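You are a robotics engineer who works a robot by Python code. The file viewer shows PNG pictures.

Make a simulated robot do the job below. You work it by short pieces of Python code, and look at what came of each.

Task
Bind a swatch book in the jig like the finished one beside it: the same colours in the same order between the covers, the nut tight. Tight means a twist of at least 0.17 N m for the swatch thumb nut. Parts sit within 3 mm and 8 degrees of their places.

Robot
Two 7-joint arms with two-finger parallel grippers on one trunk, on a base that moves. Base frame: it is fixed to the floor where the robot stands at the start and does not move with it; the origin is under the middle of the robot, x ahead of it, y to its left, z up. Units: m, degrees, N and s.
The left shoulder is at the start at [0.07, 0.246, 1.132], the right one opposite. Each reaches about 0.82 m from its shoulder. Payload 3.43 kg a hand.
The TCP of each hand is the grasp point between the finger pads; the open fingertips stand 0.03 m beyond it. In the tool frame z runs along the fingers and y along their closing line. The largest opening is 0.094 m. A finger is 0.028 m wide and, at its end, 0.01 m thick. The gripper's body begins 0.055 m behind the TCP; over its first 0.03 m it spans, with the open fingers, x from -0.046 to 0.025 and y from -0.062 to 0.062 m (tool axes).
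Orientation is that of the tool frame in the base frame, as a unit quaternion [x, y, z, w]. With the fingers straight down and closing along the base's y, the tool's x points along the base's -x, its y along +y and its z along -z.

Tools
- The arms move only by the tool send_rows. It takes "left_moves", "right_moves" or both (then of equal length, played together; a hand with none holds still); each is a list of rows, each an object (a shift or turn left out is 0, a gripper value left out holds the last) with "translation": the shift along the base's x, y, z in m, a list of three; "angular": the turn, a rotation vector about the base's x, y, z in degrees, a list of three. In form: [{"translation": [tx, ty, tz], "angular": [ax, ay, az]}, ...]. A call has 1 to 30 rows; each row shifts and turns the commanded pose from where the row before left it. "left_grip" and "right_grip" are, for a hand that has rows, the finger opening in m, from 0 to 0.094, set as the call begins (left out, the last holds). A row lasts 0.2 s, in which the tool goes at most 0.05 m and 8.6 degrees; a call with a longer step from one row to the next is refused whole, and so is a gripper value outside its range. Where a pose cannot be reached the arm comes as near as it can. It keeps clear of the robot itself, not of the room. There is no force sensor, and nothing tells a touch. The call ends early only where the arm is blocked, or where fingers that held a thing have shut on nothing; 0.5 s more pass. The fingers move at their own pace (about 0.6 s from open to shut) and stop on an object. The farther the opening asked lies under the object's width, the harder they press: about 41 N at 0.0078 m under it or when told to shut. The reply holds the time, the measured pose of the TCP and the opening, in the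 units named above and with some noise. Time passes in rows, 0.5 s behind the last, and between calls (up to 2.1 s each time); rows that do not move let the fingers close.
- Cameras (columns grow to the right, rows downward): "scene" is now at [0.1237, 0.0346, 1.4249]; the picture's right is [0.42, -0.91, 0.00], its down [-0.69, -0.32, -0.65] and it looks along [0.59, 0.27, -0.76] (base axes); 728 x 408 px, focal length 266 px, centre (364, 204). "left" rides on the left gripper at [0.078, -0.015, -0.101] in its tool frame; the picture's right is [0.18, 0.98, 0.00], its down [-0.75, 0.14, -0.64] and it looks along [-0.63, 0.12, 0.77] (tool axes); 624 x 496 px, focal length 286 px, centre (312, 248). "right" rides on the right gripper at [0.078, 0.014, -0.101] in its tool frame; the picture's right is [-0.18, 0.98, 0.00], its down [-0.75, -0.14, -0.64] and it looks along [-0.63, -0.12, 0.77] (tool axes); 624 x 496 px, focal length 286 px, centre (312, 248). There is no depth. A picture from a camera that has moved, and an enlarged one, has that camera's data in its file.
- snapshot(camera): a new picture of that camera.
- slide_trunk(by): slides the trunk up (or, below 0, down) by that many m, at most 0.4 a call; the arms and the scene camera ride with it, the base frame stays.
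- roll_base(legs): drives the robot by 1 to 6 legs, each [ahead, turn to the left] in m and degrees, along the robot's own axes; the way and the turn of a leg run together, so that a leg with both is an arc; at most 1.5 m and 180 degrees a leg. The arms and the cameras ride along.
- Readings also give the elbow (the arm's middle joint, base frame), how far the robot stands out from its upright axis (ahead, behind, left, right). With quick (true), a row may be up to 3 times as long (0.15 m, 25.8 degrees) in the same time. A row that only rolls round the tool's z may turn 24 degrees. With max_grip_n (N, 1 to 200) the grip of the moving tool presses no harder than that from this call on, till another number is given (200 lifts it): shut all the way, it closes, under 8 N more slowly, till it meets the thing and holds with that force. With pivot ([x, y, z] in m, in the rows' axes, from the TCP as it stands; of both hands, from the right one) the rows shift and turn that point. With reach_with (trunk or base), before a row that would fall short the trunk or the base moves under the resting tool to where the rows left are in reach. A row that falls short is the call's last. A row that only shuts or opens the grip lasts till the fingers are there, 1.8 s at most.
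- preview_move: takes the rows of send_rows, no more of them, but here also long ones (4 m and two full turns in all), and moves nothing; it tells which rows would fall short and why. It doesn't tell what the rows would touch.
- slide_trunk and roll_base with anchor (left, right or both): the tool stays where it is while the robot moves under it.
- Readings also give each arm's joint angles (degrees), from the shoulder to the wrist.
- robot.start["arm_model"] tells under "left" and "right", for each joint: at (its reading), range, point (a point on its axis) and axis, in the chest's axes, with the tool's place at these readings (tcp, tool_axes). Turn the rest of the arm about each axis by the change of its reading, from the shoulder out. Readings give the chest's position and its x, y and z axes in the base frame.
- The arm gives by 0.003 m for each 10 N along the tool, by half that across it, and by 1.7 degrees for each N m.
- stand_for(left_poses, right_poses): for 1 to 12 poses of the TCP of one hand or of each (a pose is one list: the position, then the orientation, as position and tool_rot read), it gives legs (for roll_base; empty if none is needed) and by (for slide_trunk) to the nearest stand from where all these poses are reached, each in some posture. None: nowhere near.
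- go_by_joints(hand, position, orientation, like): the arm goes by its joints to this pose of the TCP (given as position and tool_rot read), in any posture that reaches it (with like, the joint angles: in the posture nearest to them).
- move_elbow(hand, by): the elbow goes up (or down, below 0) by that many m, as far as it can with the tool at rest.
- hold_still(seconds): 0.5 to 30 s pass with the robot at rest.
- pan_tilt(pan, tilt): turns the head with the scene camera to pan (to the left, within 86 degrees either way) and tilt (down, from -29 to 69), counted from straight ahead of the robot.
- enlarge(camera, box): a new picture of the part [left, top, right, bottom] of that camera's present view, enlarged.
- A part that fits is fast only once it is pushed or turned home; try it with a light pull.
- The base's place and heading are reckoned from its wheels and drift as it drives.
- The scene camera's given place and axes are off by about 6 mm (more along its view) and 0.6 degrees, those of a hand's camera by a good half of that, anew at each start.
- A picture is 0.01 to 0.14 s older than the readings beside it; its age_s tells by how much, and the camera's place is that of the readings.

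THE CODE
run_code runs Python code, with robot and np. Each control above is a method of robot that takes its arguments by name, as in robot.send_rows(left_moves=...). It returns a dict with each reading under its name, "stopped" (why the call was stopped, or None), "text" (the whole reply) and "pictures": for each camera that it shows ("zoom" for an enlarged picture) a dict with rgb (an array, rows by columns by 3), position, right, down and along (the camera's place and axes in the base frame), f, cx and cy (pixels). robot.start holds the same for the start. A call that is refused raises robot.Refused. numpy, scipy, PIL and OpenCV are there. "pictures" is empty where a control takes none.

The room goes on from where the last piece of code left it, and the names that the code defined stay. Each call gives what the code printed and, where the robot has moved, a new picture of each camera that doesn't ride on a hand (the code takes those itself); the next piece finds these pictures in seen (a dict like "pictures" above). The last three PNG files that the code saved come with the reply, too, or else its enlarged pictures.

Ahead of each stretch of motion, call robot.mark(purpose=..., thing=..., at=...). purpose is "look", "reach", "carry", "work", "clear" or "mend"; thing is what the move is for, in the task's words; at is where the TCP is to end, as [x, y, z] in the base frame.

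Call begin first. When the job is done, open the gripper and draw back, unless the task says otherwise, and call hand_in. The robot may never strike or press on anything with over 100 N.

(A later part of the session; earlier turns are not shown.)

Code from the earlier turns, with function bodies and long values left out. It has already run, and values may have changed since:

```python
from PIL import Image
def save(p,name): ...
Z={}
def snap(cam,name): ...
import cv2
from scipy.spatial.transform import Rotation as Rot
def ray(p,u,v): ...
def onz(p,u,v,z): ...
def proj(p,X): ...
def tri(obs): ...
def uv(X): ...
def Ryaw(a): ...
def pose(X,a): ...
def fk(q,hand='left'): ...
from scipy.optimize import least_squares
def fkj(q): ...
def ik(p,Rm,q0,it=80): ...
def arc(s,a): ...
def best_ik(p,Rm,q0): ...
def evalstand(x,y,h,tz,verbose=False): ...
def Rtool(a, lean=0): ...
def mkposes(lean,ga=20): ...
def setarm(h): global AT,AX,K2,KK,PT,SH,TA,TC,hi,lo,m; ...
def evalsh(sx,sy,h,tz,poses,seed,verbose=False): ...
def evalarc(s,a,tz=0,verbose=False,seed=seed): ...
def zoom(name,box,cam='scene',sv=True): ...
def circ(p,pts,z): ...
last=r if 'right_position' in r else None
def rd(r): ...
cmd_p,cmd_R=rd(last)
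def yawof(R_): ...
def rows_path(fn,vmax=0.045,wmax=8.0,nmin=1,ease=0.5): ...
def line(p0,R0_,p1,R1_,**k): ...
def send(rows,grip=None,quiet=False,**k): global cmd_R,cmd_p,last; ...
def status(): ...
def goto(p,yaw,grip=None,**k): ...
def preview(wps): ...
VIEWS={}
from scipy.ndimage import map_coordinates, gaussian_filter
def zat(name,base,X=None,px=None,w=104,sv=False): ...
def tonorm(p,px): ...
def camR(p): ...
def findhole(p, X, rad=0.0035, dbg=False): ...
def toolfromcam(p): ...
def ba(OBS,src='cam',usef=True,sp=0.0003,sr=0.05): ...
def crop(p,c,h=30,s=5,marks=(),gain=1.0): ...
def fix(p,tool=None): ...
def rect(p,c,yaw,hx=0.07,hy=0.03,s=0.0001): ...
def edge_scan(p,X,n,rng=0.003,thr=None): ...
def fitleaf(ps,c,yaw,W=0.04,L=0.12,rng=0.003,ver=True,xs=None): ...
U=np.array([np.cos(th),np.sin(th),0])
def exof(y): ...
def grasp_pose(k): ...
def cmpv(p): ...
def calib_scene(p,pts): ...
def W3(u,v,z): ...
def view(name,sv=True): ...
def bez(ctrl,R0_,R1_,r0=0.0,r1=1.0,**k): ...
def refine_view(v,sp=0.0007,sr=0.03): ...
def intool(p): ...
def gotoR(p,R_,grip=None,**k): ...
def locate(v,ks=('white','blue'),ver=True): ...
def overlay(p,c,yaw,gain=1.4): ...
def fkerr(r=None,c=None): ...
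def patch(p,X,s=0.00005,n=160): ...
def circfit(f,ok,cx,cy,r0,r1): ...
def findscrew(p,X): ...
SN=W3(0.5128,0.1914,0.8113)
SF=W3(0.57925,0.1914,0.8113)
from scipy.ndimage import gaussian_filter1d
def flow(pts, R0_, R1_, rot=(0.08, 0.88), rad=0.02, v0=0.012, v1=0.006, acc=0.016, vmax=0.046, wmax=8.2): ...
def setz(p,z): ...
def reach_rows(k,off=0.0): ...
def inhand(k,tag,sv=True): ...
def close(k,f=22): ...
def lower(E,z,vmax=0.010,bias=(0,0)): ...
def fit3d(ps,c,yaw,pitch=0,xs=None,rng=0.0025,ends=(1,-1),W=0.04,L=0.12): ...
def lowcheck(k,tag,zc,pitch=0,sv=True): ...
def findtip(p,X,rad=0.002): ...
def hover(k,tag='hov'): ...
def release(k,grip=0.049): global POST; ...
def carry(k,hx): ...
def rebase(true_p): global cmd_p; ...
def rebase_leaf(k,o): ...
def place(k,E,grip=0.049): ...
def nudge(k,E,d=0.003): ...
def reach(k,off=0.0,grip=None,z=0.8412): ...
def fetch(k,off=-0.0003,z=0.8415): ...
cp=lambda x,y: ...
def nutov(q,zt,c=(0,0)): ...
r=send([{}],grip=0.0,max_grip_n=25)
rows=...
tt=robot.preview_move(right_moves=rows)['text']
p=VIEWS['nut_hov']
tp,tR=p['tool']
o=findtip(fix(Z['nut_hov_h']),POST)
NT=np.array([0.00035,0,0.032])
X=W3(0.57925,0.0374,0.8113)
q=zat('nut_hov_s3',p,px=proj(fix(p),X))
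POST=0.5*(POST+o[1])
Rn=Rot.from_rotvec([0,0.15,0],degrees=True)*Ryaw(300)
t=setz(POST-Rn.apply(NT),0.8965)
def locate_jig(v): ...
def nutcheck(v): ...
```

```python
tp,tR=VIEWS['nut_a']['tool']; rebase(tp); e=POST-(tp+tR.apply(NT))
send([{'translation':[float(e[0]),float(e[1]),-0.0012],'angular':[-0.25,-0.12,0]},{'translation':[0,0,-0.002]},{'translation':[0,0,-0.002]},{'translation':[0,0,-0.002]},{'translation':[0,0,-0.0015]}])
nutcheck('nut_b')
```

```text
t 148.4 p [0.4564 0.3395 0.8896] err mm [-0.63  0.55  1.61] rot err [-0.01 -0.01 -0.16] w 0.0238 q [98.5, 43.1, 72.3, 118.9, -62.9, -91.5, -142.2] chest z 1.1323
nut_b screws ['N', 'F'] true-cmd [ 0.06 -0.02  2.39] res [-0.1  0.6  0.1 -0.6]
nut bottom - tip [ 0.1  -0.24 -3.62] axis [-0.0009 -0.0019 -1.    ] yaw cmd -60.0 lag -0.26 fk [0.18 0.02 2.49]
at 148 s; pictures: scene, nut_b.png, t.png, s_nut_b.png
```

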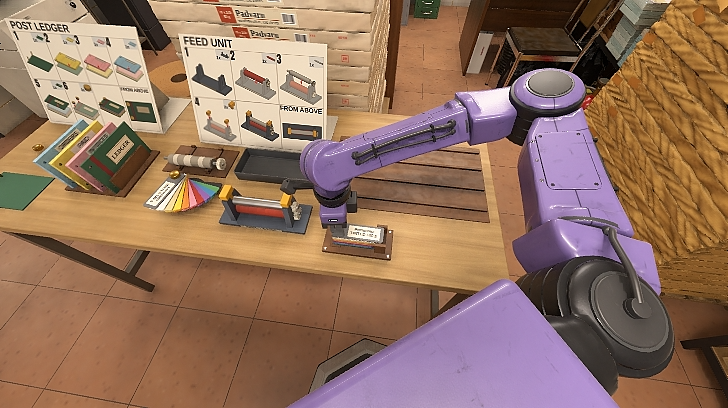

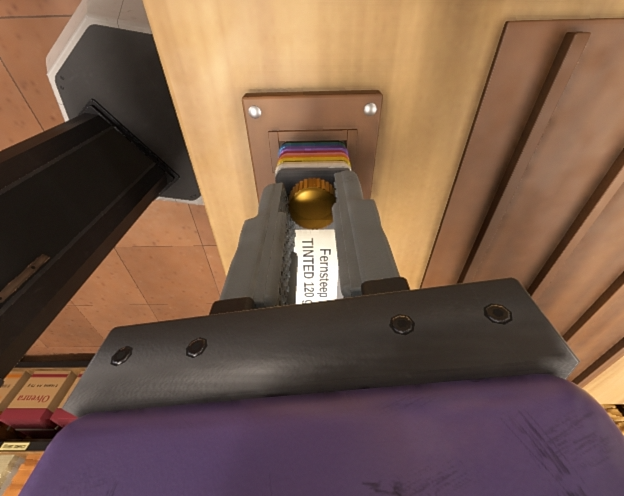

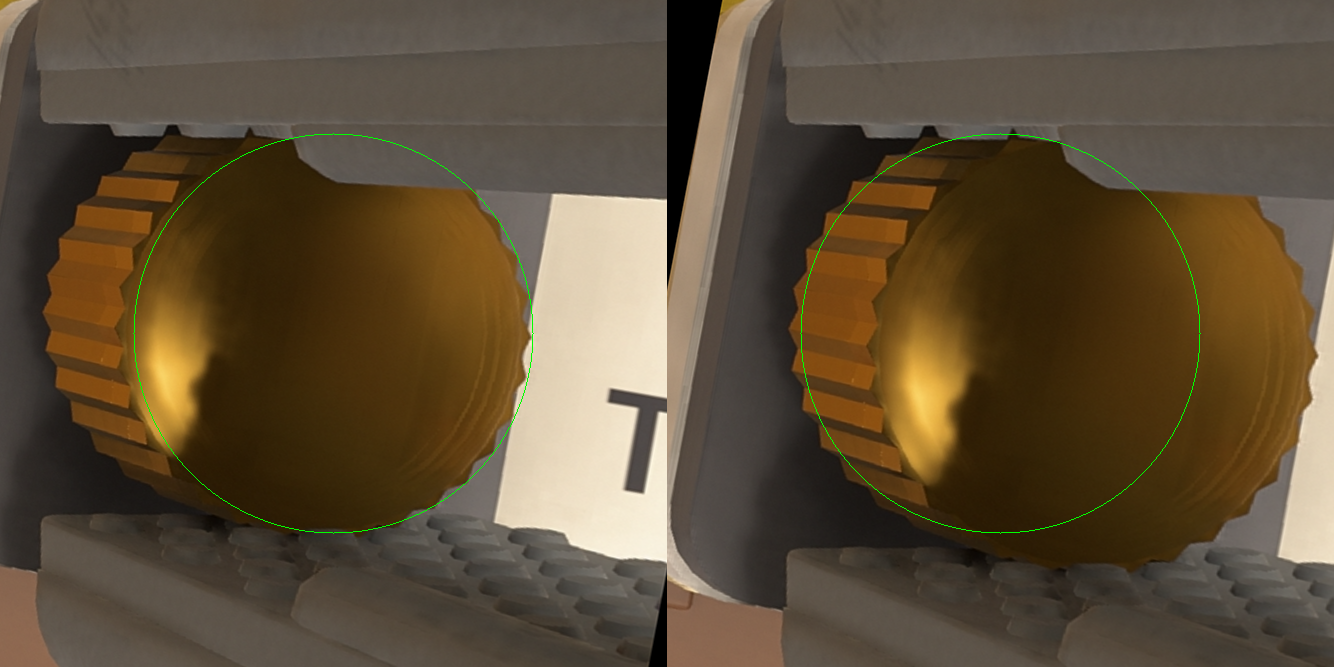

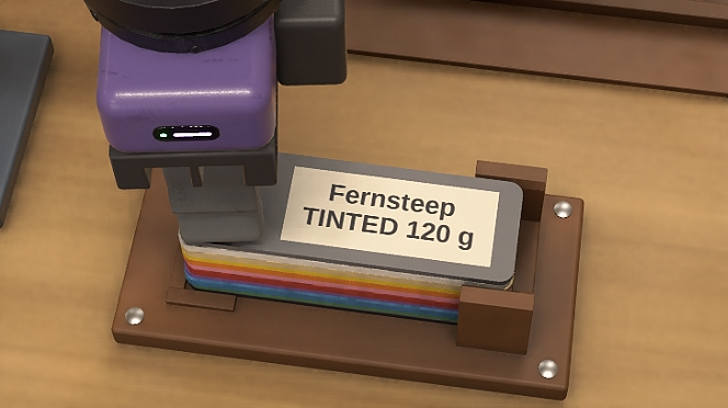

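```python
TURN=0
def turn(deg,step=15):
    global TURN
    n=int(np.ceil(abs(deg)/step)); ax=cmd_R.apply([0,0,1])
    send([{'angular':[0,0,-deg/n]} for i in range(n)]); TURN+=deg; print('turned',TURN)
robot.mark(purpose='work',thing='swatch thumb nut',at=[float(x) for x in setz(POST,0.886)])
turn(135); nutcheck('nut_c')
```

```text
t 150.7 p [0.4569 0.3393 0.89  ] err mm [-0.13  0.35  2.01] rot err [ 0.01 -0.3   0.18] w 0.0238 q [114.3, 37.2, 56.1, 119.2, -60.0, -76.5, -13.6] chest z 1.1316
turned 135
nut_c screws ['F'] true-cmd [-0.24  0.4   0.87] res [-0.  0.]
nut bottom - tip [ 0.3  -0.21 -5.14] axis [ 0.0023  0.0046 -1.    ] yaw cmd 165.0 lag 0.04 fk [-0.05  1.5   2.39]
at 151 s; pictures: scene, nut_c.png, t.png, s_nut_c.png
```

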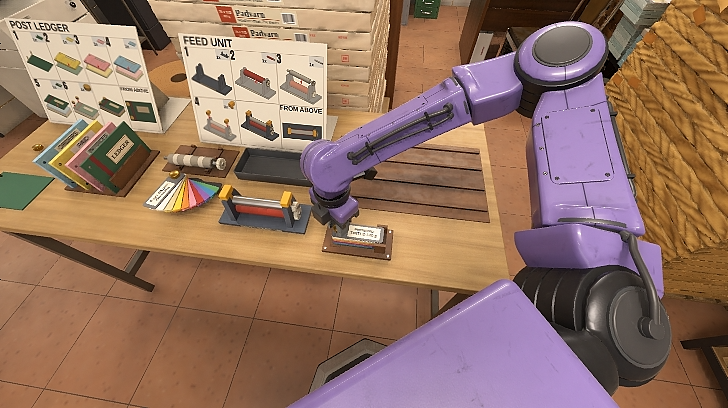

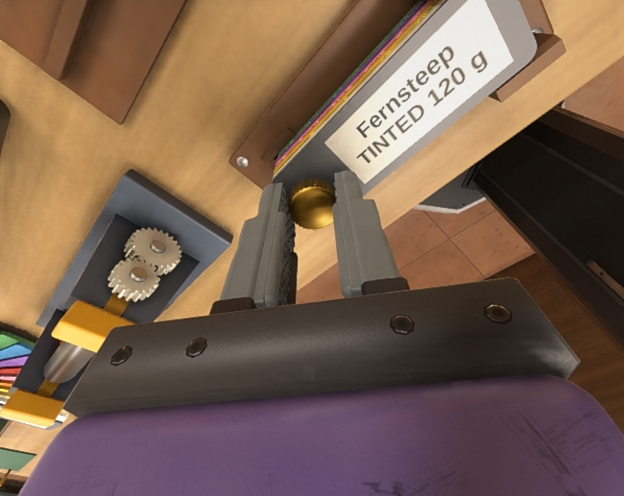

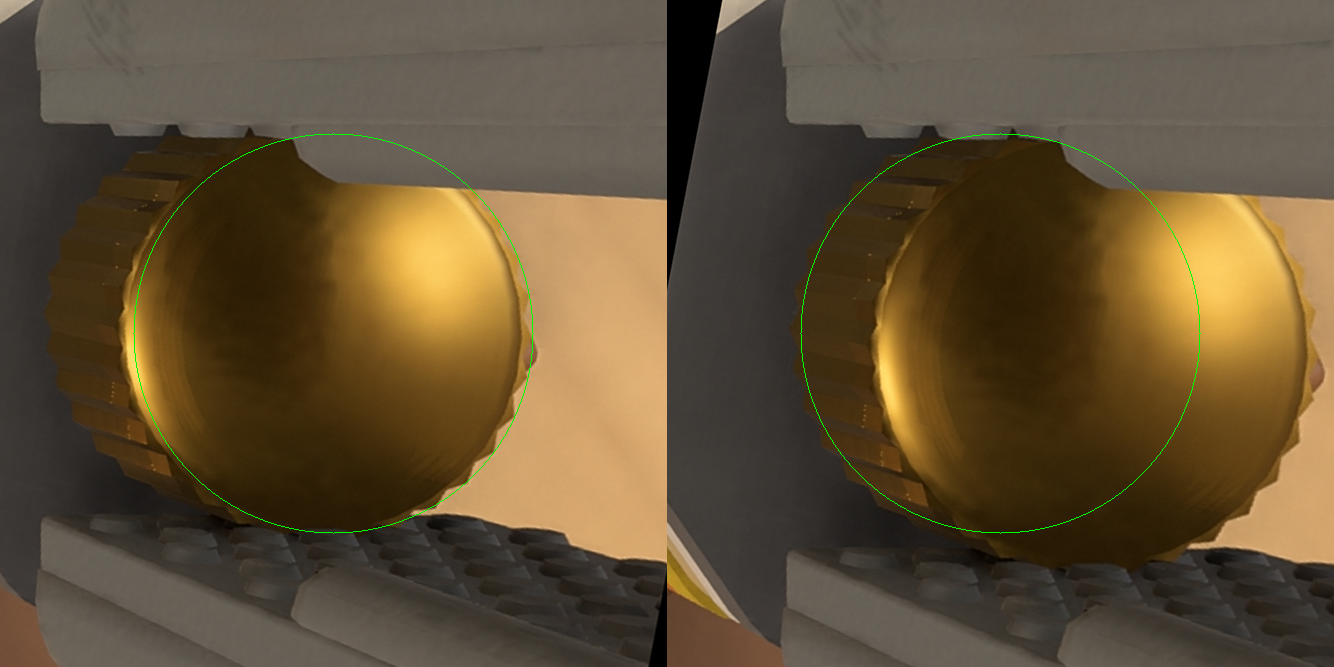

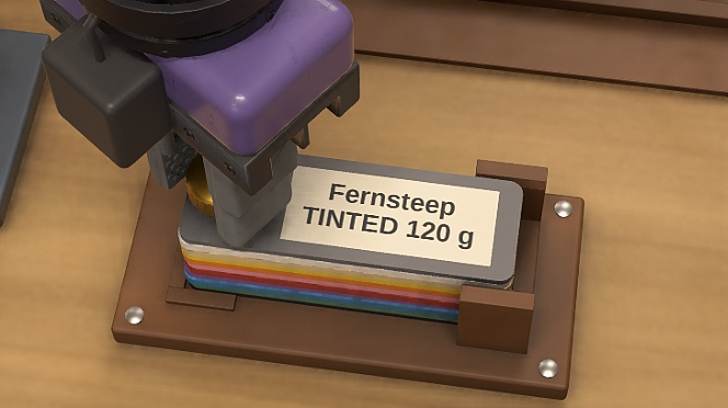

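```python
ZC=0.8537
g_=fix(Z['grey_rel_all']); print([uv(onz(g_,*a,ZC))*1000 for a in [(244,249),(363,227),(393,443),(302,455)]])
def label_edges(p,c,yaw,W,L,rng=0.002):
    ex=exof(yaw); ey=np.array([-ex[1],ex[0],0]); ob=[]
    for sg in (1,-1):
        for s in np.linspace(-L/2+0.003,L/2-0.003,30):
            X=c+s*ex+sg*W/2*ey; d=edge_scan(p,X,sg*ey,rng,thr=50)
            if d is not None: ob.append((proj(p,X+d*sg*ey),1,sg))
        for y in np.linspace(-W/2+0.003,W/2-0.003,16):
            X=c+y*ey+sg*L/2*ex; d=edge_scan(p,X,sg*ex,rng,thr=50)
            if d is not None: ob.append((proj(p,X+d*sg*ex),0,sg))
    return ob
def label_fit(p,c,yaw,W=0.032,L=0.064):
    x=np.r_[c[:2],yaw,W,L]
    for it in range(3):
        ob=label_edges(p,np.r_[x[:2],ZC],x[2],x[3],x[4]); P_=np.array([onz(p,*o[0],ZC) for o in ob]); I=np.array([o[1] for o in ob]); S=np.array([o[2] for o in ob])
        def res(x):
            ex=exof(x[2])[:2]; ey=np.array([-ex[1],ex[0]]); d=P_[:,:2]-x[:2]; return np.where(I==0,d@ex-S*x[4]/2,d@ey-S*x[3]/2)
        s=least_squares(res,x,loss='cauchy',f_scale=0.0003 if it==0 else 0.0001,x_scale=[1e-3,1e-3,1,1e-3,1e-3]); x=s.x
    print('label',uv([*x[:2],ZC])*1000,'yaw',round(x[2],2),'W,L',x[3:]*1000,len(ob),round(np.median(np.abs(s.fun))*1000,3)); return x
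cl=np.mean([onz(g_,*a,ZC) for a in [(244,249),(363,227),(393,443),(302,455)]],0)
xl=label_fit(g_,cl,-69.9,0.032,0.066)
label_fit(fix(VIEWS['nut_hov']),cl,-69.9,*xl[3:])
p=VIEWS['nut_c']; q=zat('nut_c_lab',p,px=proj(fix(p),cl),w=250); label_fit(fix(q),cl,-69.9,*xl[3:]); print(fix(q)['position'][2]-ZC)
X=W3(0.57925,0.1914,0.8113); print(findscrew(fix(Z['nut_c_scrF']),X)[2], findscrew(fix(Z['nut_b_scrF']),X)[2])
```

```text
[array([531.5099, 138.0393, 853.7   ]), array([560.9062, 138.1279, 853.7   ]), array([560.7476,  63.3534, 853.7   ]), array([530.8039,  63.4971, 853.7   ])]
label [546.7292 171.6669 853.7   ] yaw -69.92 W,L [30.5102 67.2448] 19 0.021
label [546.5239  97.8561 853.7   ] yaw -69.87 W,L [30.1886 70.08  ] 70 0.032
label [546.8719  86.6724 853.7   ] yaw -70.22 W,L [29.6915 59.3027] 52 0.002
0.13282097822537609
0.0070065657236571075 0.0070258877390294685
at 151 s; pictures: 500_zoom.png
```

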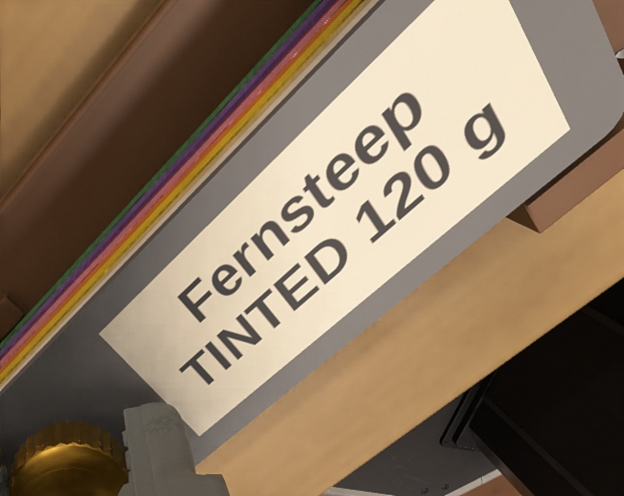

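```python
xl=label_fit(g_,cl,-69.9,0.030,0.075)
x2=label_fit(fix(VIEWS['nut_hov']),cl,-69.9,0.030,0.075)
x3=label_fit(fix(q),cl,-69.9,0.030,0.075)
def gap(x,q):
    h=fix(q)['position'][2]-ZC; tp,tR=q['base']['tool']; g0=(tp+tR.apply(NT))[2]-ZC
    print('nut gap over cover mm: by L',round((g0+h*(xl[4]/x[4]-1))*1000,2),'by W',round((g0+h*(xl[3]/x[3]-1))*1000,2))
gap(x3,q)
```

```text
label [546.093  100.6894 853.7   ] yaw -69.89 W,L [30.0191 74.8803] 92 0.003
label [546.523  100.3452 853.7   ] yaw -69.84 W,L [30.1829 75.0502] 70 0.033
label [546.9712 100.0389 853.7   ] yaw -70.22 W,L [29.6887 74.0243] 84 0.001
nut gap over cover mm: by L 4.69 by W 4.64
at 151 s; pictures: none, as the robot has not moved
```

```python
def nutcheck2(v):
    nutcheck(v); p=VIEWS[v]
    try:
        q=zat(v+'_lab',p,px=proj(fix(p),cl),w=280); x=label_fit(fix(q),cl,-69.9,0.030,0.075); gap(x,q)
    except Exception as e: print('label',e)
turn(135); nutcheck2('nut_d')
```

```text
t 153.0 p [0.4564 0.3405 0.8896] err mm [-0.63  1.55  1.61] rot err [-0.07 -0.25  0.13] w 0.0238 q [133.1, 20.7, 36.2, 118.9, -47.5, -53.6, 106.3] chest z 1.1314
turned 270
nut_d screws ['N', 'N2'] true-cmd [-0.45  0.16  1.06] res [ 0.  -0.4 -0.   1.3]
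nut bottom - tip [-0.39 -0.49 -4.95] axis [ 0.0086  0.0011 -1.    ] yaw cmd 30.0 lag 0.07 fk [0.12 1.26 1.67]
label [544.779  100.3576 853.7   ] yaw -70.23 W,L [29.8943 74.3627] 76 0.028
nut gap over cover mm: by L 4.27 by W 3.9
at 153 s; pictures: scene, nut_d.png, t.png, s_nut_d.png
```

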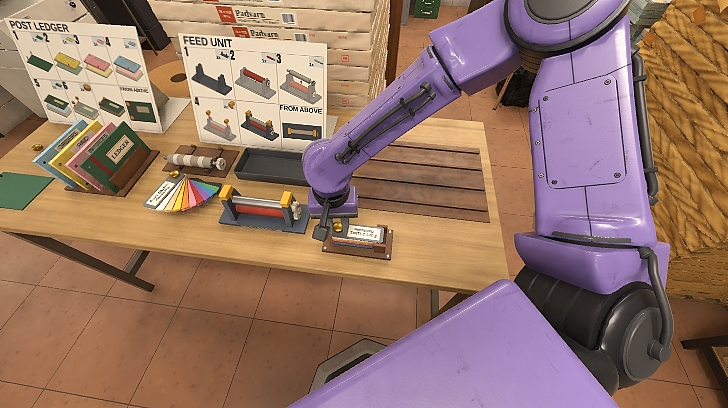

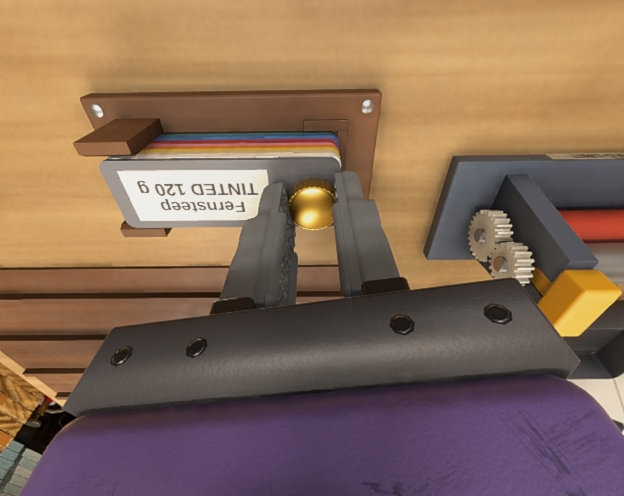

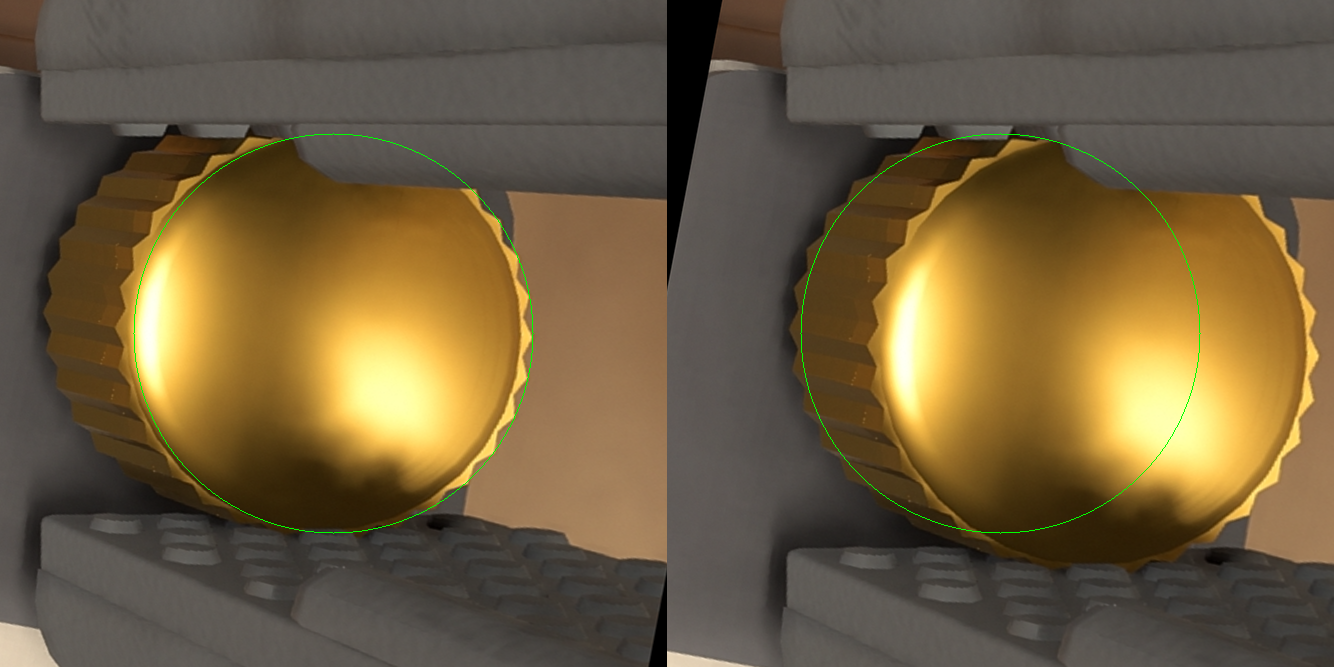

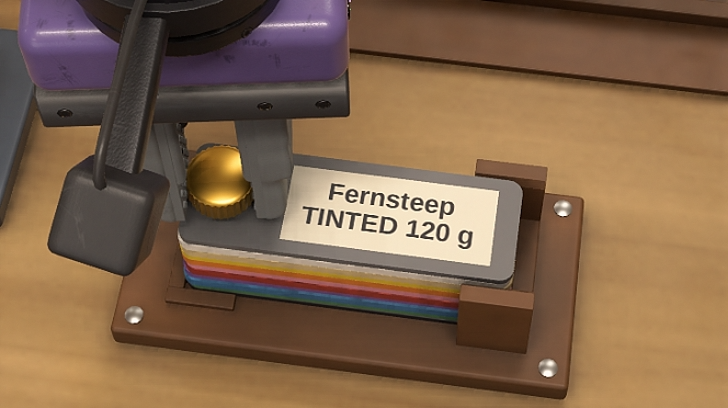

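```python
print(robot.preview_move(right_moves=[{'angular':[0,0,-15]}]*8)['text'])
turn(90); nutcheck2('nut_e')
```

```text
every row is in reach
t 154.7 p [0.4561 0.3401 0.8893] err mm [-0.93  1.15  1.31] rot err [0.05 0.08 0.16] w 0.0238 q [146.8, -4.8, 20.4, 118.8, -6.0, -34.2, 156.9] chest z 1.1316
turned 360
nut_e screws ['N', 'F'] true-cmd [-0.51  0.33  1.28] res [-0.1  0.4  0.  -0.4]
nut bottom - tip [-0.47  0.06 -4.73] axis [-0.0002 -0.0034 -1.    ] yaw cmd -60.0 lag 0.1 fk [0.02 0.84 1.42]
label [546.7255  52.1008 853.7   ] yaw -69.98 W,L [ 28.0278 172.7009] 29 0.036
nut gap over cover mm: by L -71.76 by W 13.02
at 155 s; pictures: scene, nut_e.png, t.png, s_nut_e.png
```

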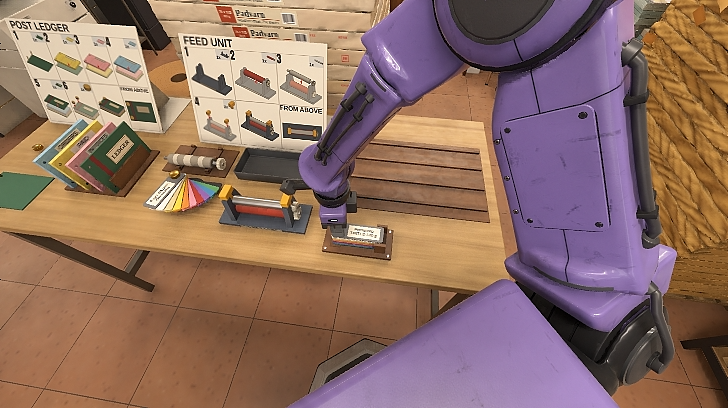

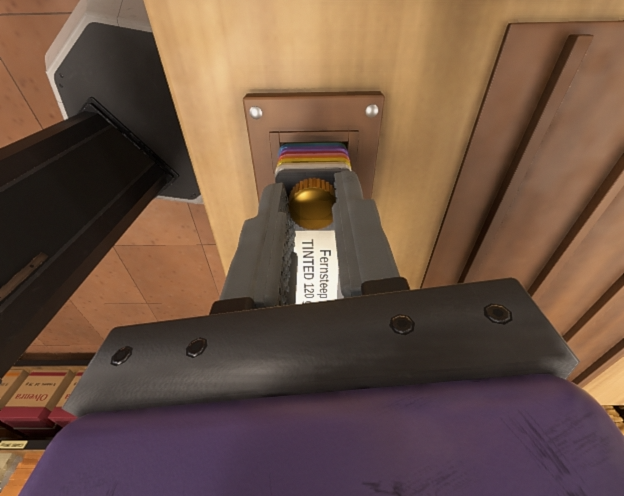

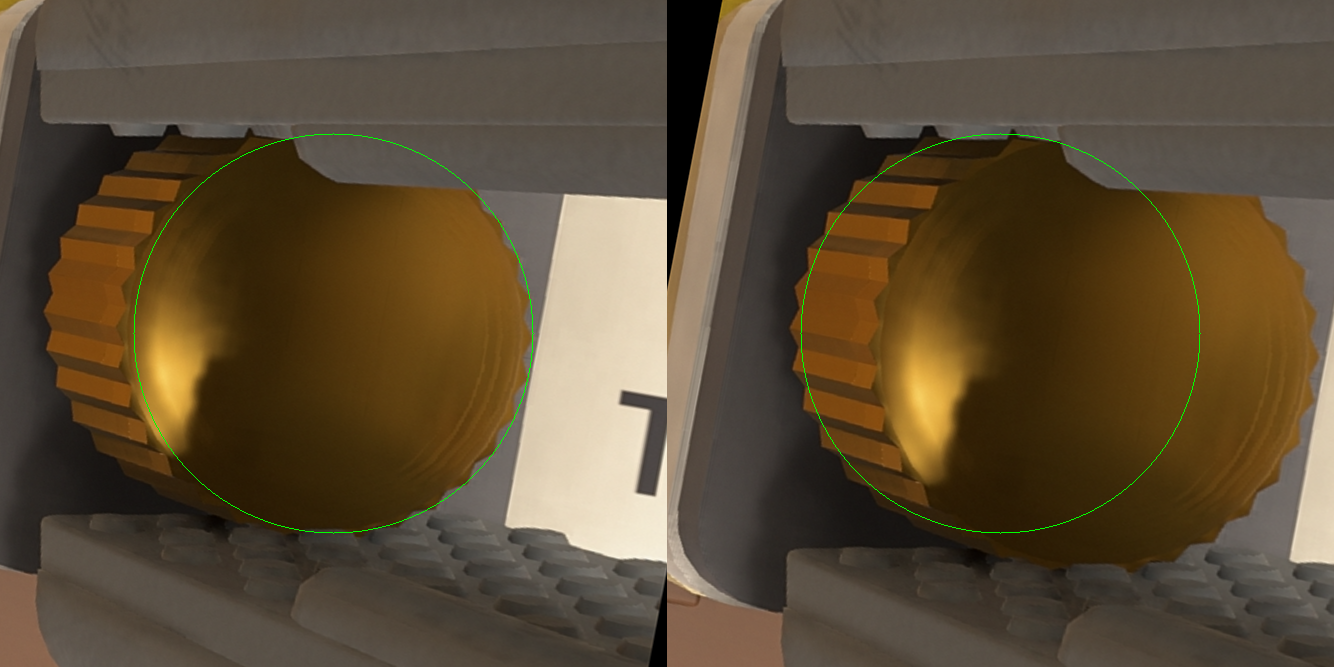

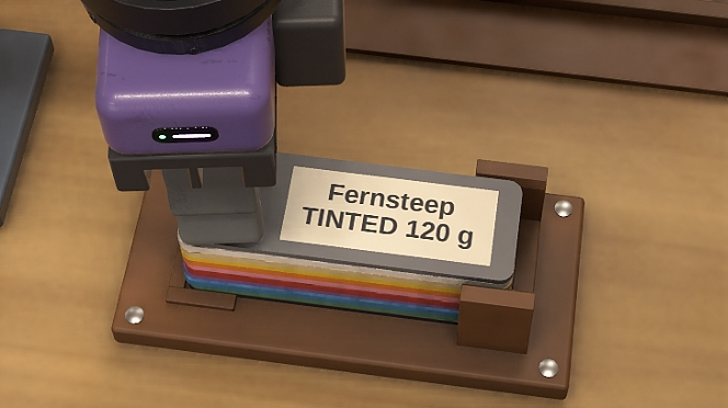

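```python
def knurl(v,c=(-0.0007,0.0),z=-0.022):
    q=intool(Z[v+'_h']); a=np.radians(np.linspace(140,220,321)); out=[]
    sig=0
    for dzz in np.linspace(0.003,0.008,11):
        P_=np.stack([c[0]+0.0122*np.cos(a),c[1]+0.0122*np.sin(a),np.full_like(a,z-dzz)],-1); px=proj(q,P_)
        sig=sig+map_coordinates(q['rgb'][...,0].astype(float),[px[:,1]-0.5,px[:,0]-0.5],order=1)
    sig=sig/gaussian_filter1d(sig,30)-1; return sig
def strip(vs):
    rows=[]
    for v in vs:
        im=rect(intool(Z[v+'_h']),[-0.0145,0,-0.022],90,0.011,0.004,0.00002); rows.append(np.clip(im*1.4,0,255).astype(np.uint8))
    im=np.vstack(rows).copy()
    for x in range(50,1100,250): cv2.line(im,(x,0),(x,im.shape[0]),(0,255,0),1)
    Image.fromarray(im).save('t.png')
print(robot.preview_move(right_moves=[{'angular':[0,0,-10]}]*3)['text'])
turn(28,10); nutcheck('nut_f'); strip(['nut_b','nut_e','nut_f'])
```

```text
every row is in reach
t 155.9 p [0.456  0.34   0.8892] err mm [-1.03  1.05  1.21] rot err [0.12 0.1  0.11] w 0.0237 q [149.6, -13.0, 16.7, 118.9, 14.0, -33.2, 167.9] chest z 1.1317
turned 388
nut_f screws ['N', 'F', 'F2'] true-cmd [-0.22  0.27  1.11] res [-0.   0.7  0.1 -0.5 -0.4 -0.9]
nut bottom - tip [-0.17  0.08 -4.9 ] axis [-0.0055 -0.002  -1.    ] yaw cmd -88.0 lag 0.15 fk [-0.38  1.04  1.43]
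at 156 s; pictures: scene, nut_f.png, s_nut_f.png, t.png
```

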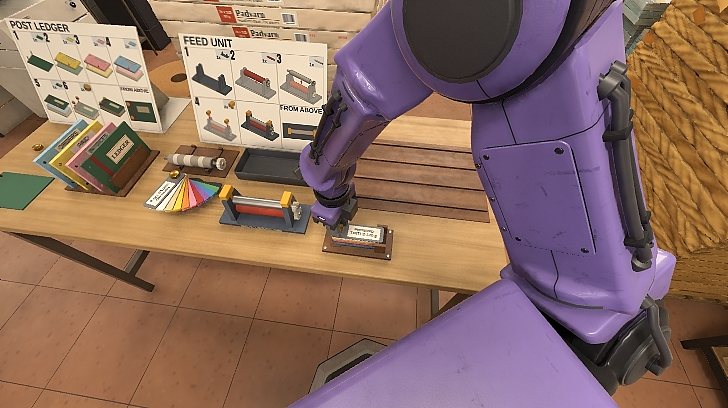

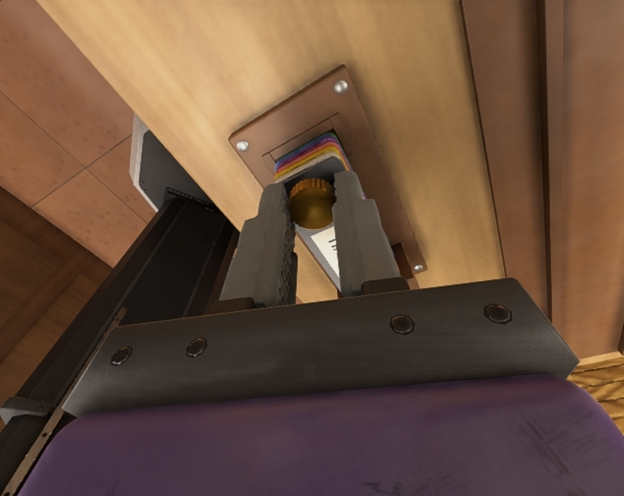

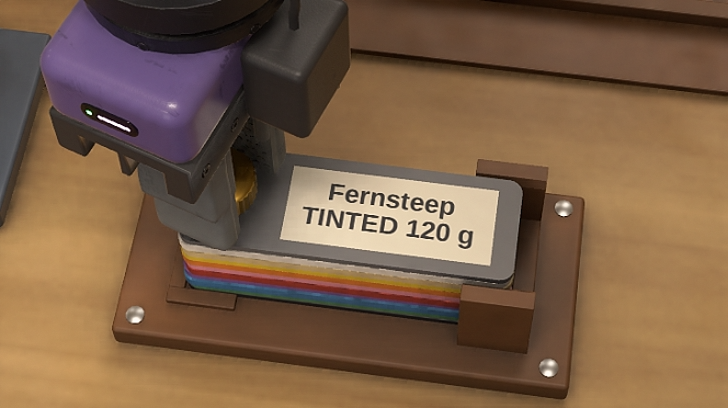

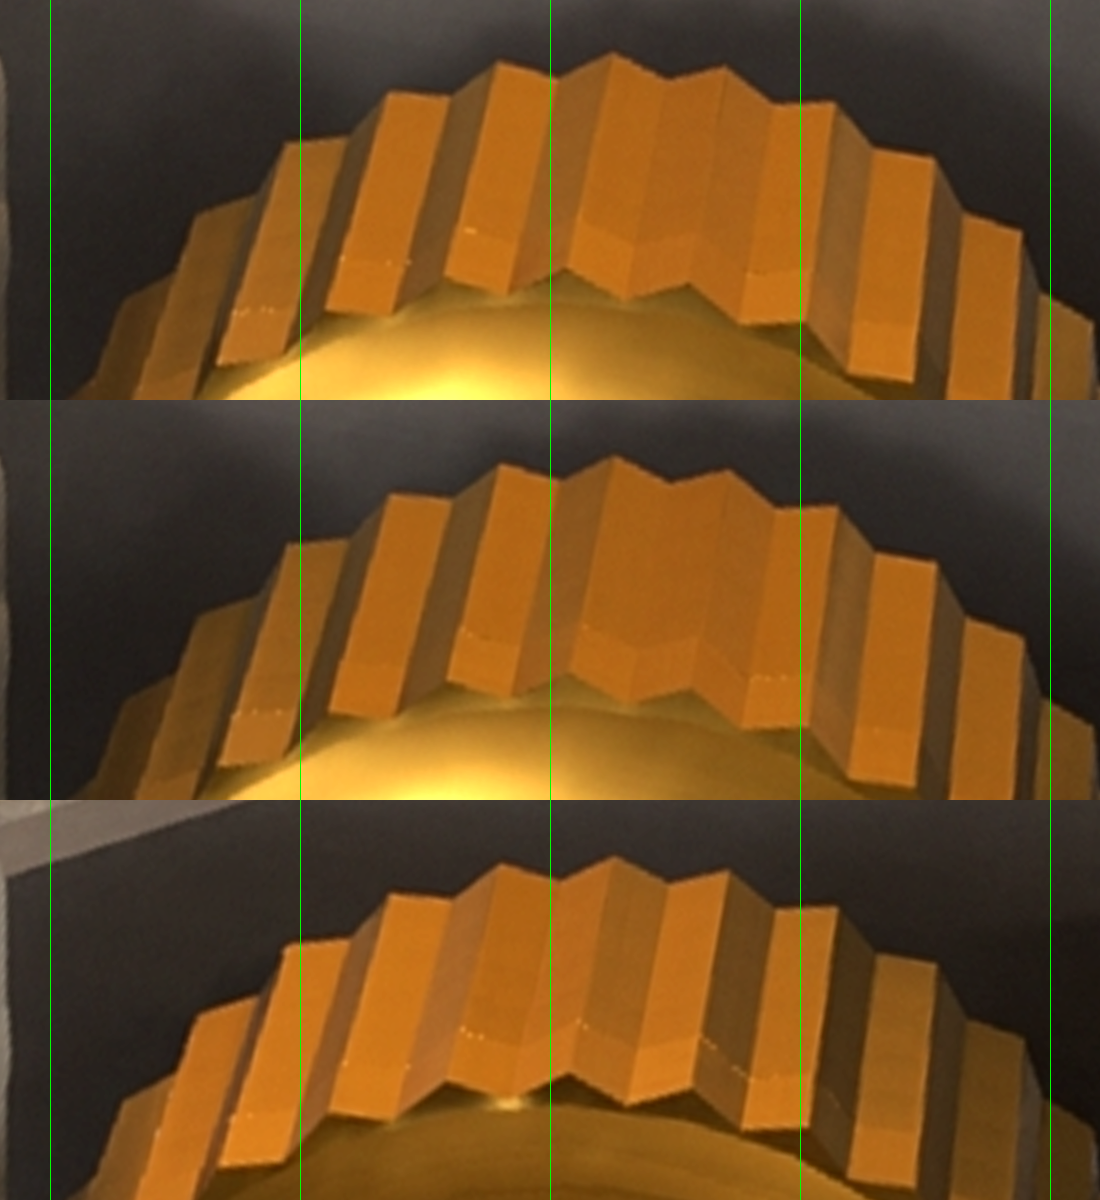

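```python
def rewind(deg,v):
    tp,tR=VIEWS[v]['tool']; up=tp[2]-cmd_p[2]-0.0003
    n=int(np.ceil(deg/22)); rows=[{'translation':[0,0,float(up)]},{}]+[{'angular':[0,0,deg/n]}]*n
    t=robot.preview_move(right_moves=rows)['text']; assert 'every row' in t,t
    robot.mark(purpose='work',thing='swatch thumb nut',at=[float(x) for x in cmd_p])
    send(rows[:1],grip=0.040,quiet=True); assert last['right_gripper_width']>0.033,last['right_gripper_width']
    send(rows[2:])
rewind(385,'nut_f'); nutcheck('nut_g')
```

```text
t 160.7 p [0.4571 0.3389 0.8885] err mm [ 0.07 -0.05 -0.3 ] rot err [-0.07 -0.12 -0.18] w 0.0394 q [105.0, 41.0, 65.6, 118.7, -61.5, -85.9, -141.6] chest z 1.1297
nut_g screws ['N', 'F'] true-cmd [ 0.53  0.44 -0.4 ] res [-0.1 -0.8  0.1  0.8]
nut bottom - tip [ 0.56  0.07 -5.6 ] axis [-0.     -0.0066 -1.    ] yaw cmd -63.0 lag -0.21 fk [ 0.05 -1.33 -1.11]
at 161 s; pictures: scene, nut_g.png, t.png, s_nut_g.png
```

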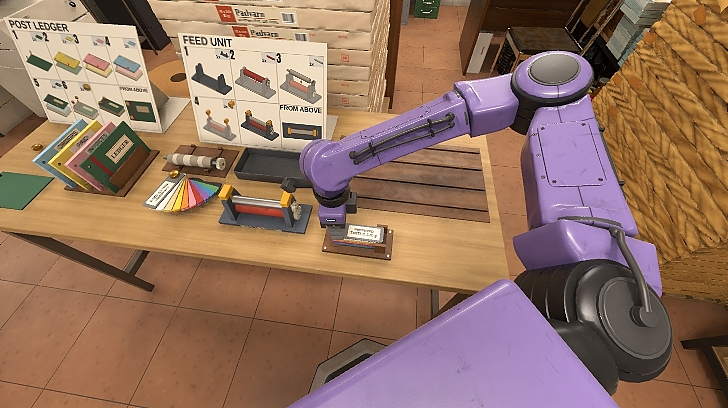

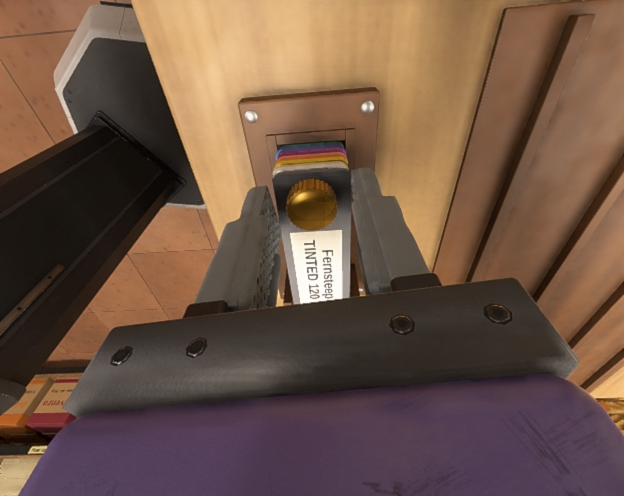

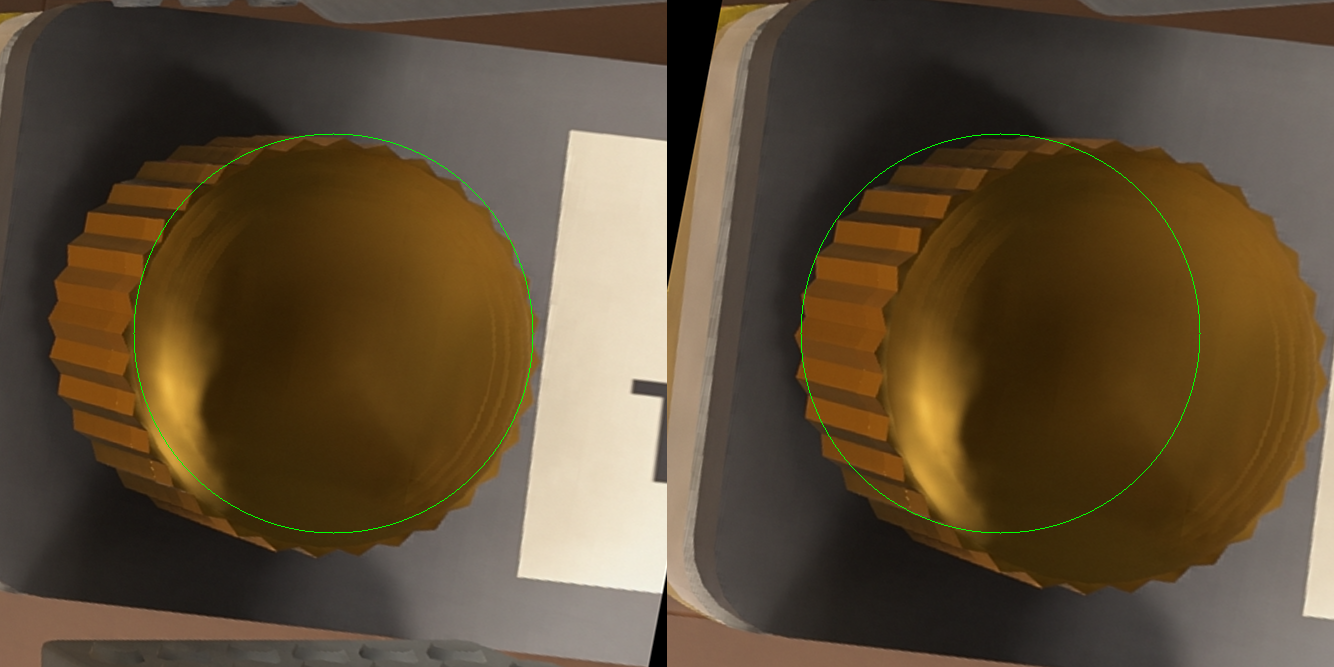

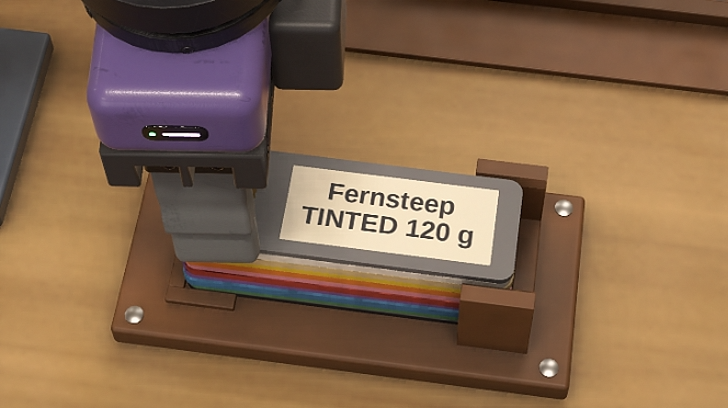

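```python
d=-0.0006*U
r=send([{'translation':[float(x) for x in d]},{},{},{'translation':[0,0,-0.0006]}],grip=0.0,max_grip_n=25); assert 0.02<r['right_gripper_width']<0.026
p=view('nut_h',False); zat('nut_h_h',p,px=proj(intool(p),[0,0,-0.024])+[0,-4],w=104)
turn(125); nutcheck2('nut_i'); strip(['nut_h','nut_i'])
```

```text
t 162.6 p [0.4561 0.3397 0.8874] err mm [-0.36  0.95 -0.8 ] rot err [-0.13 -0.22 -0.18] w 0.0239 q [105.1, 40.8, 65.5, 118.9, -61.7, -85.8, -141.2] chest z 1.1297
t 165.0 p [0.456 0.34  0.887] err mm [-0.46  1.25 -1.2 ] rot err [ 0.06 -0.08 -0.15] w 0.0239 q [120.8, 32.8, 48.8, 119.1, -57.7, -68.5, -24.5] chest z 1.1331
turned 513
nut_i screws ['F'] true-cmd [ 0.45  0.04 -0.2 ] res [-0. -0.]
nut bottom - tip [ 0.28 -0.57 -6.  ] axis [-0.0014  0.0022 -1.    ] yaw cmd 172.0 lag -0.14 fk [-0.27  1.17  0.7 ]
label [546.3466  99.5942 853.7   ] yaw -70.0 W,L [30.1445 75.102 ] 92 0.003
nut gap over cover mm: by L 1.91 by W 1.75
at 165 s; pictures: scene, nut_i.png, s_nut_i.png, t.png
```

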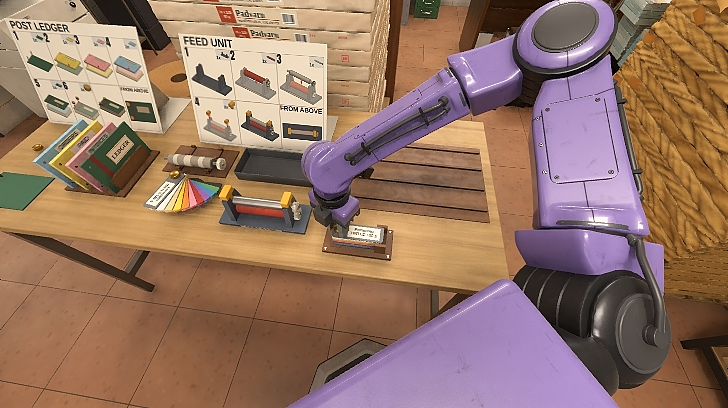

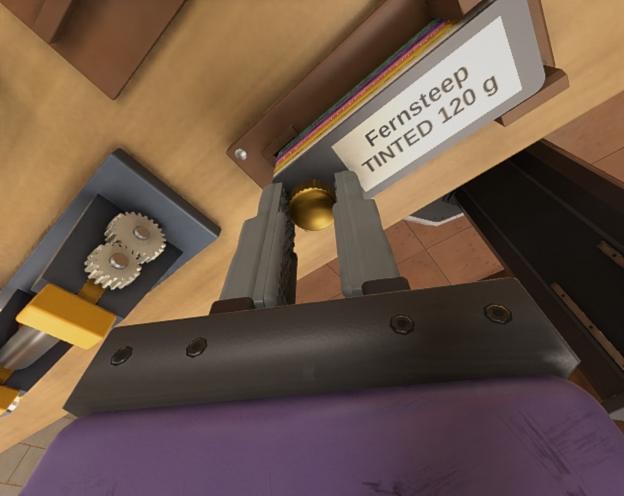

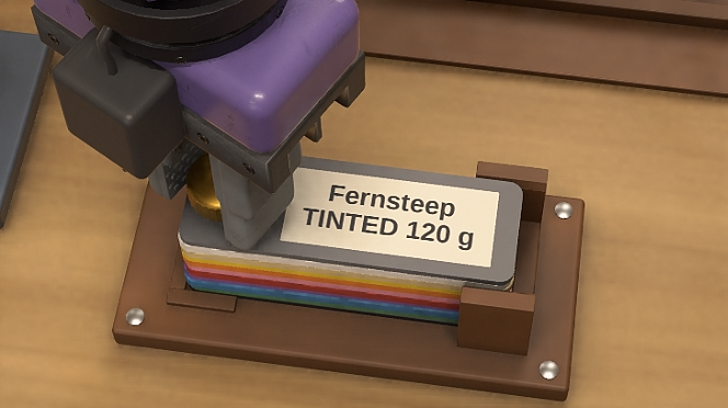

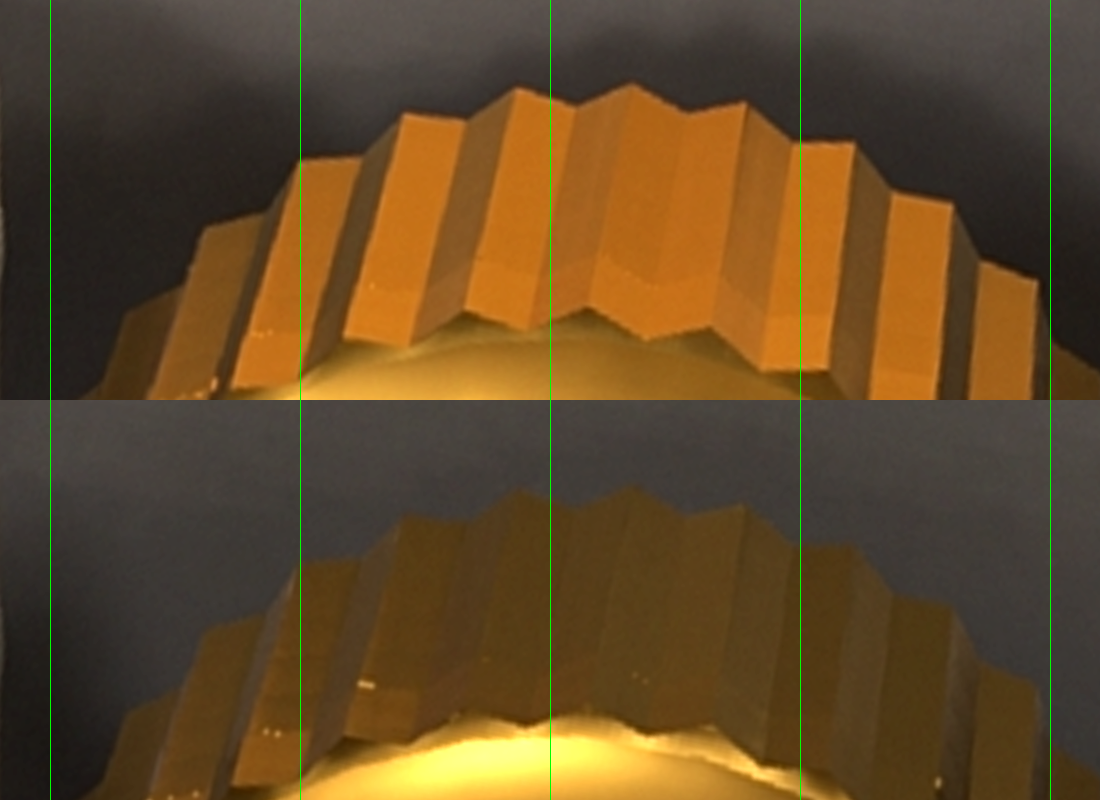

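```python
NT=np.array([0.0002,0,0.031])
def turn(deg,step=15,down=0.0):
    global TURN
    rows=[]; rest=deg
    if down: rows=[{'translation':[0,0,-down],'angular':[0,0,-8.0]}]; rest-=8
    n=int(np.ceil(abs(rest)/step)); rows+=[{'angular':[0,0,-rest/n]} for i in range(n)]
    t=robot.preview_move(right_moves=rows)['text']; assert 'every row' in t,t
    send(rows); TURN+=deg; print('turned',TURN)
turn(125,down=0.0005); nutcheck2('nut_j'); strip(['nut_h','nut_j'])
```

```text
t 167.3 p [0.4574 0.3391 0.8875] err mm [ 0.94  0.35 -0.2 ] rot err [ 0.2  -0.02  0.03] w 0.0239 q [137.8, 13.7, 30.7, 119.2, -40.6, -45.4, 81.5] chest z 1.1326
turned 638
nut_j screws ['N', 'N2'] true-cmd [-0.22 -0.23 -0.85] res [ 0.1 -0.2 -0.2  0.6]
nut bottom - tip [-0.63 -0.78 -6.15] axis [ 0.0061  0.0043 -1.    ] yaw cmd 47.0 lag -0.04 fk [0.05 0.29 0.53]
label [545.0116  99.6205 853.7   ] yaw -69.94 W,L [30.0066 74.6187] 83 0.002
nut gap over cover mm: by L 2.6 by W 2.2
at 167 s; pictures: scene, nut_j.png, s_nut_j.png, t.png
```

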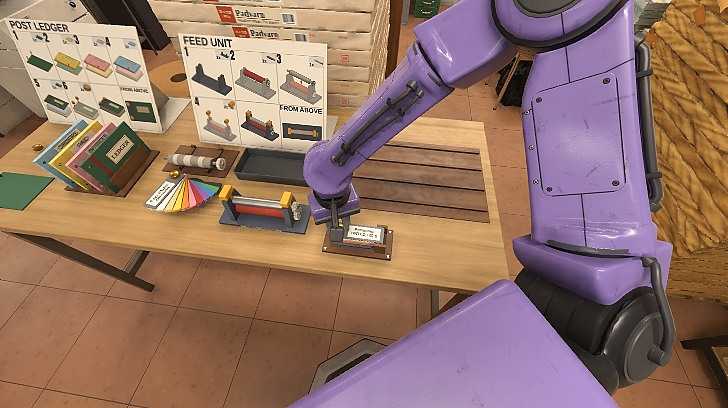

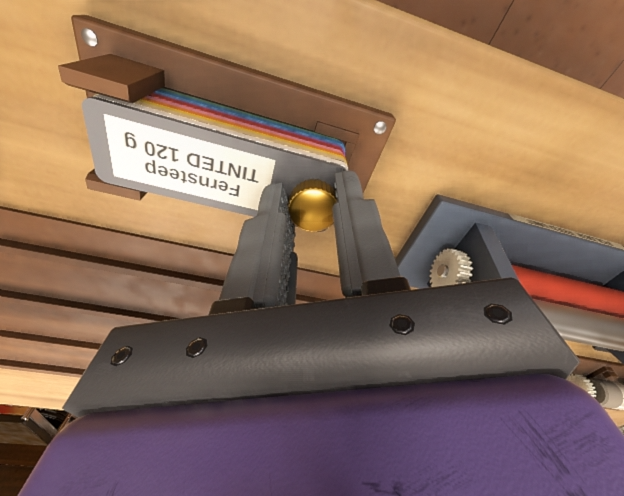

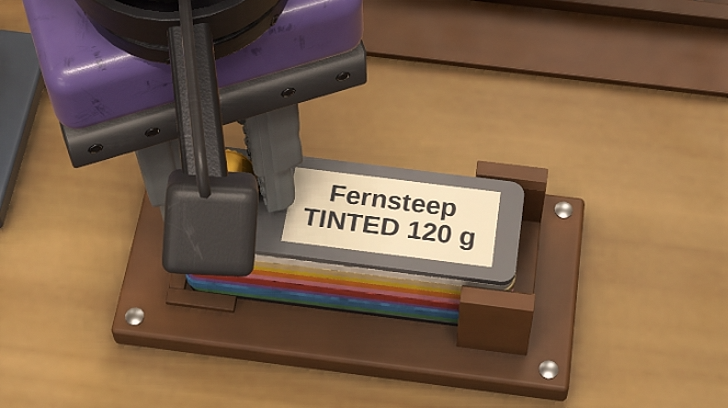

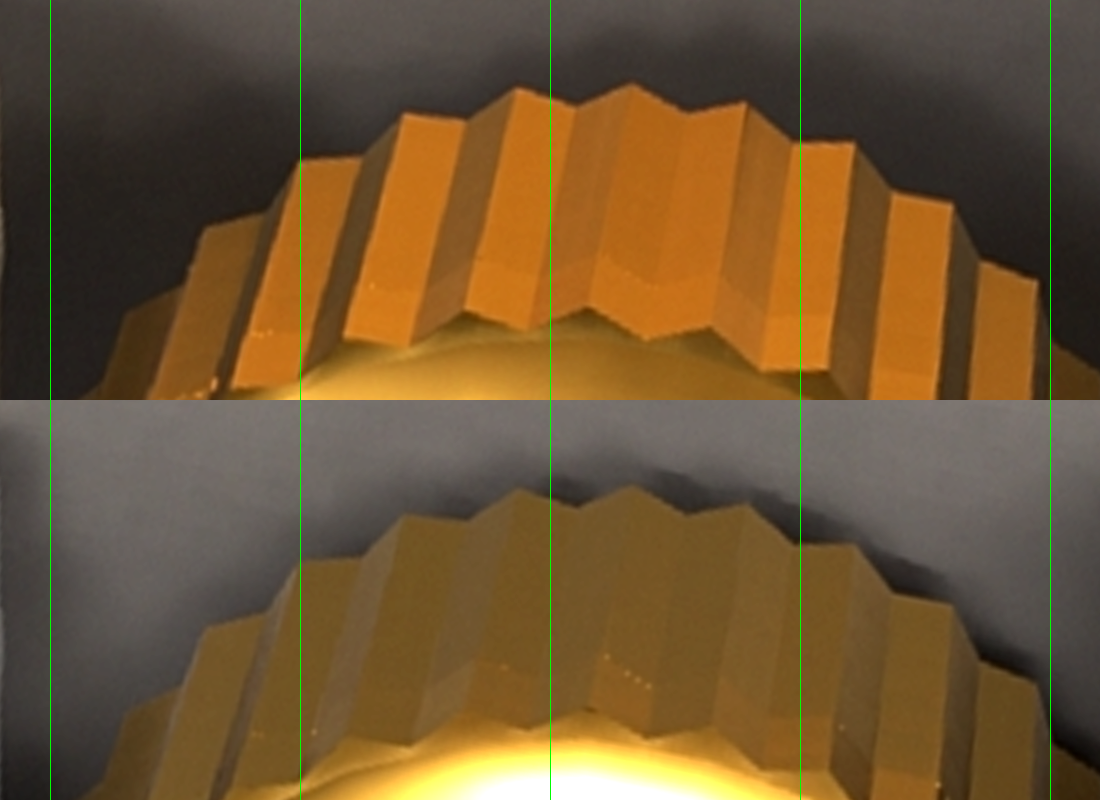

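```python
turn(133,down=0.0007); nutcheck('nut_k'); strip(['nut_h','nut_k'])
```

```text
t 169.7 p [0.4574 0.3387 0.8871] err mm [ 0.94 -0.05  0.1 ] rot err [ 0.03  0.34 -0.11] w 0.0239 q [149.0, -12.5, 16.8, 118.9, 12.7, -32.8, 166.9] chest z 1.1328
turned 771
nut_k screws ['N', 'F', 'F2'] true-cmd [ 0.33 -0.16 -0.09] res [ 0.1  1.1  0.  -0.8 -0.4 -1.4]
nut bottom - tip [-0.3  -0.51 -6.09] axis [-0.0065 -0.0032 -1.    ] yaw cmd -86.0 lag -0.08 fk [-0.32 -0.33  0.59]
at 170 s; pictures: scene, nut_k.png, s_nut_k.png, t.png
```

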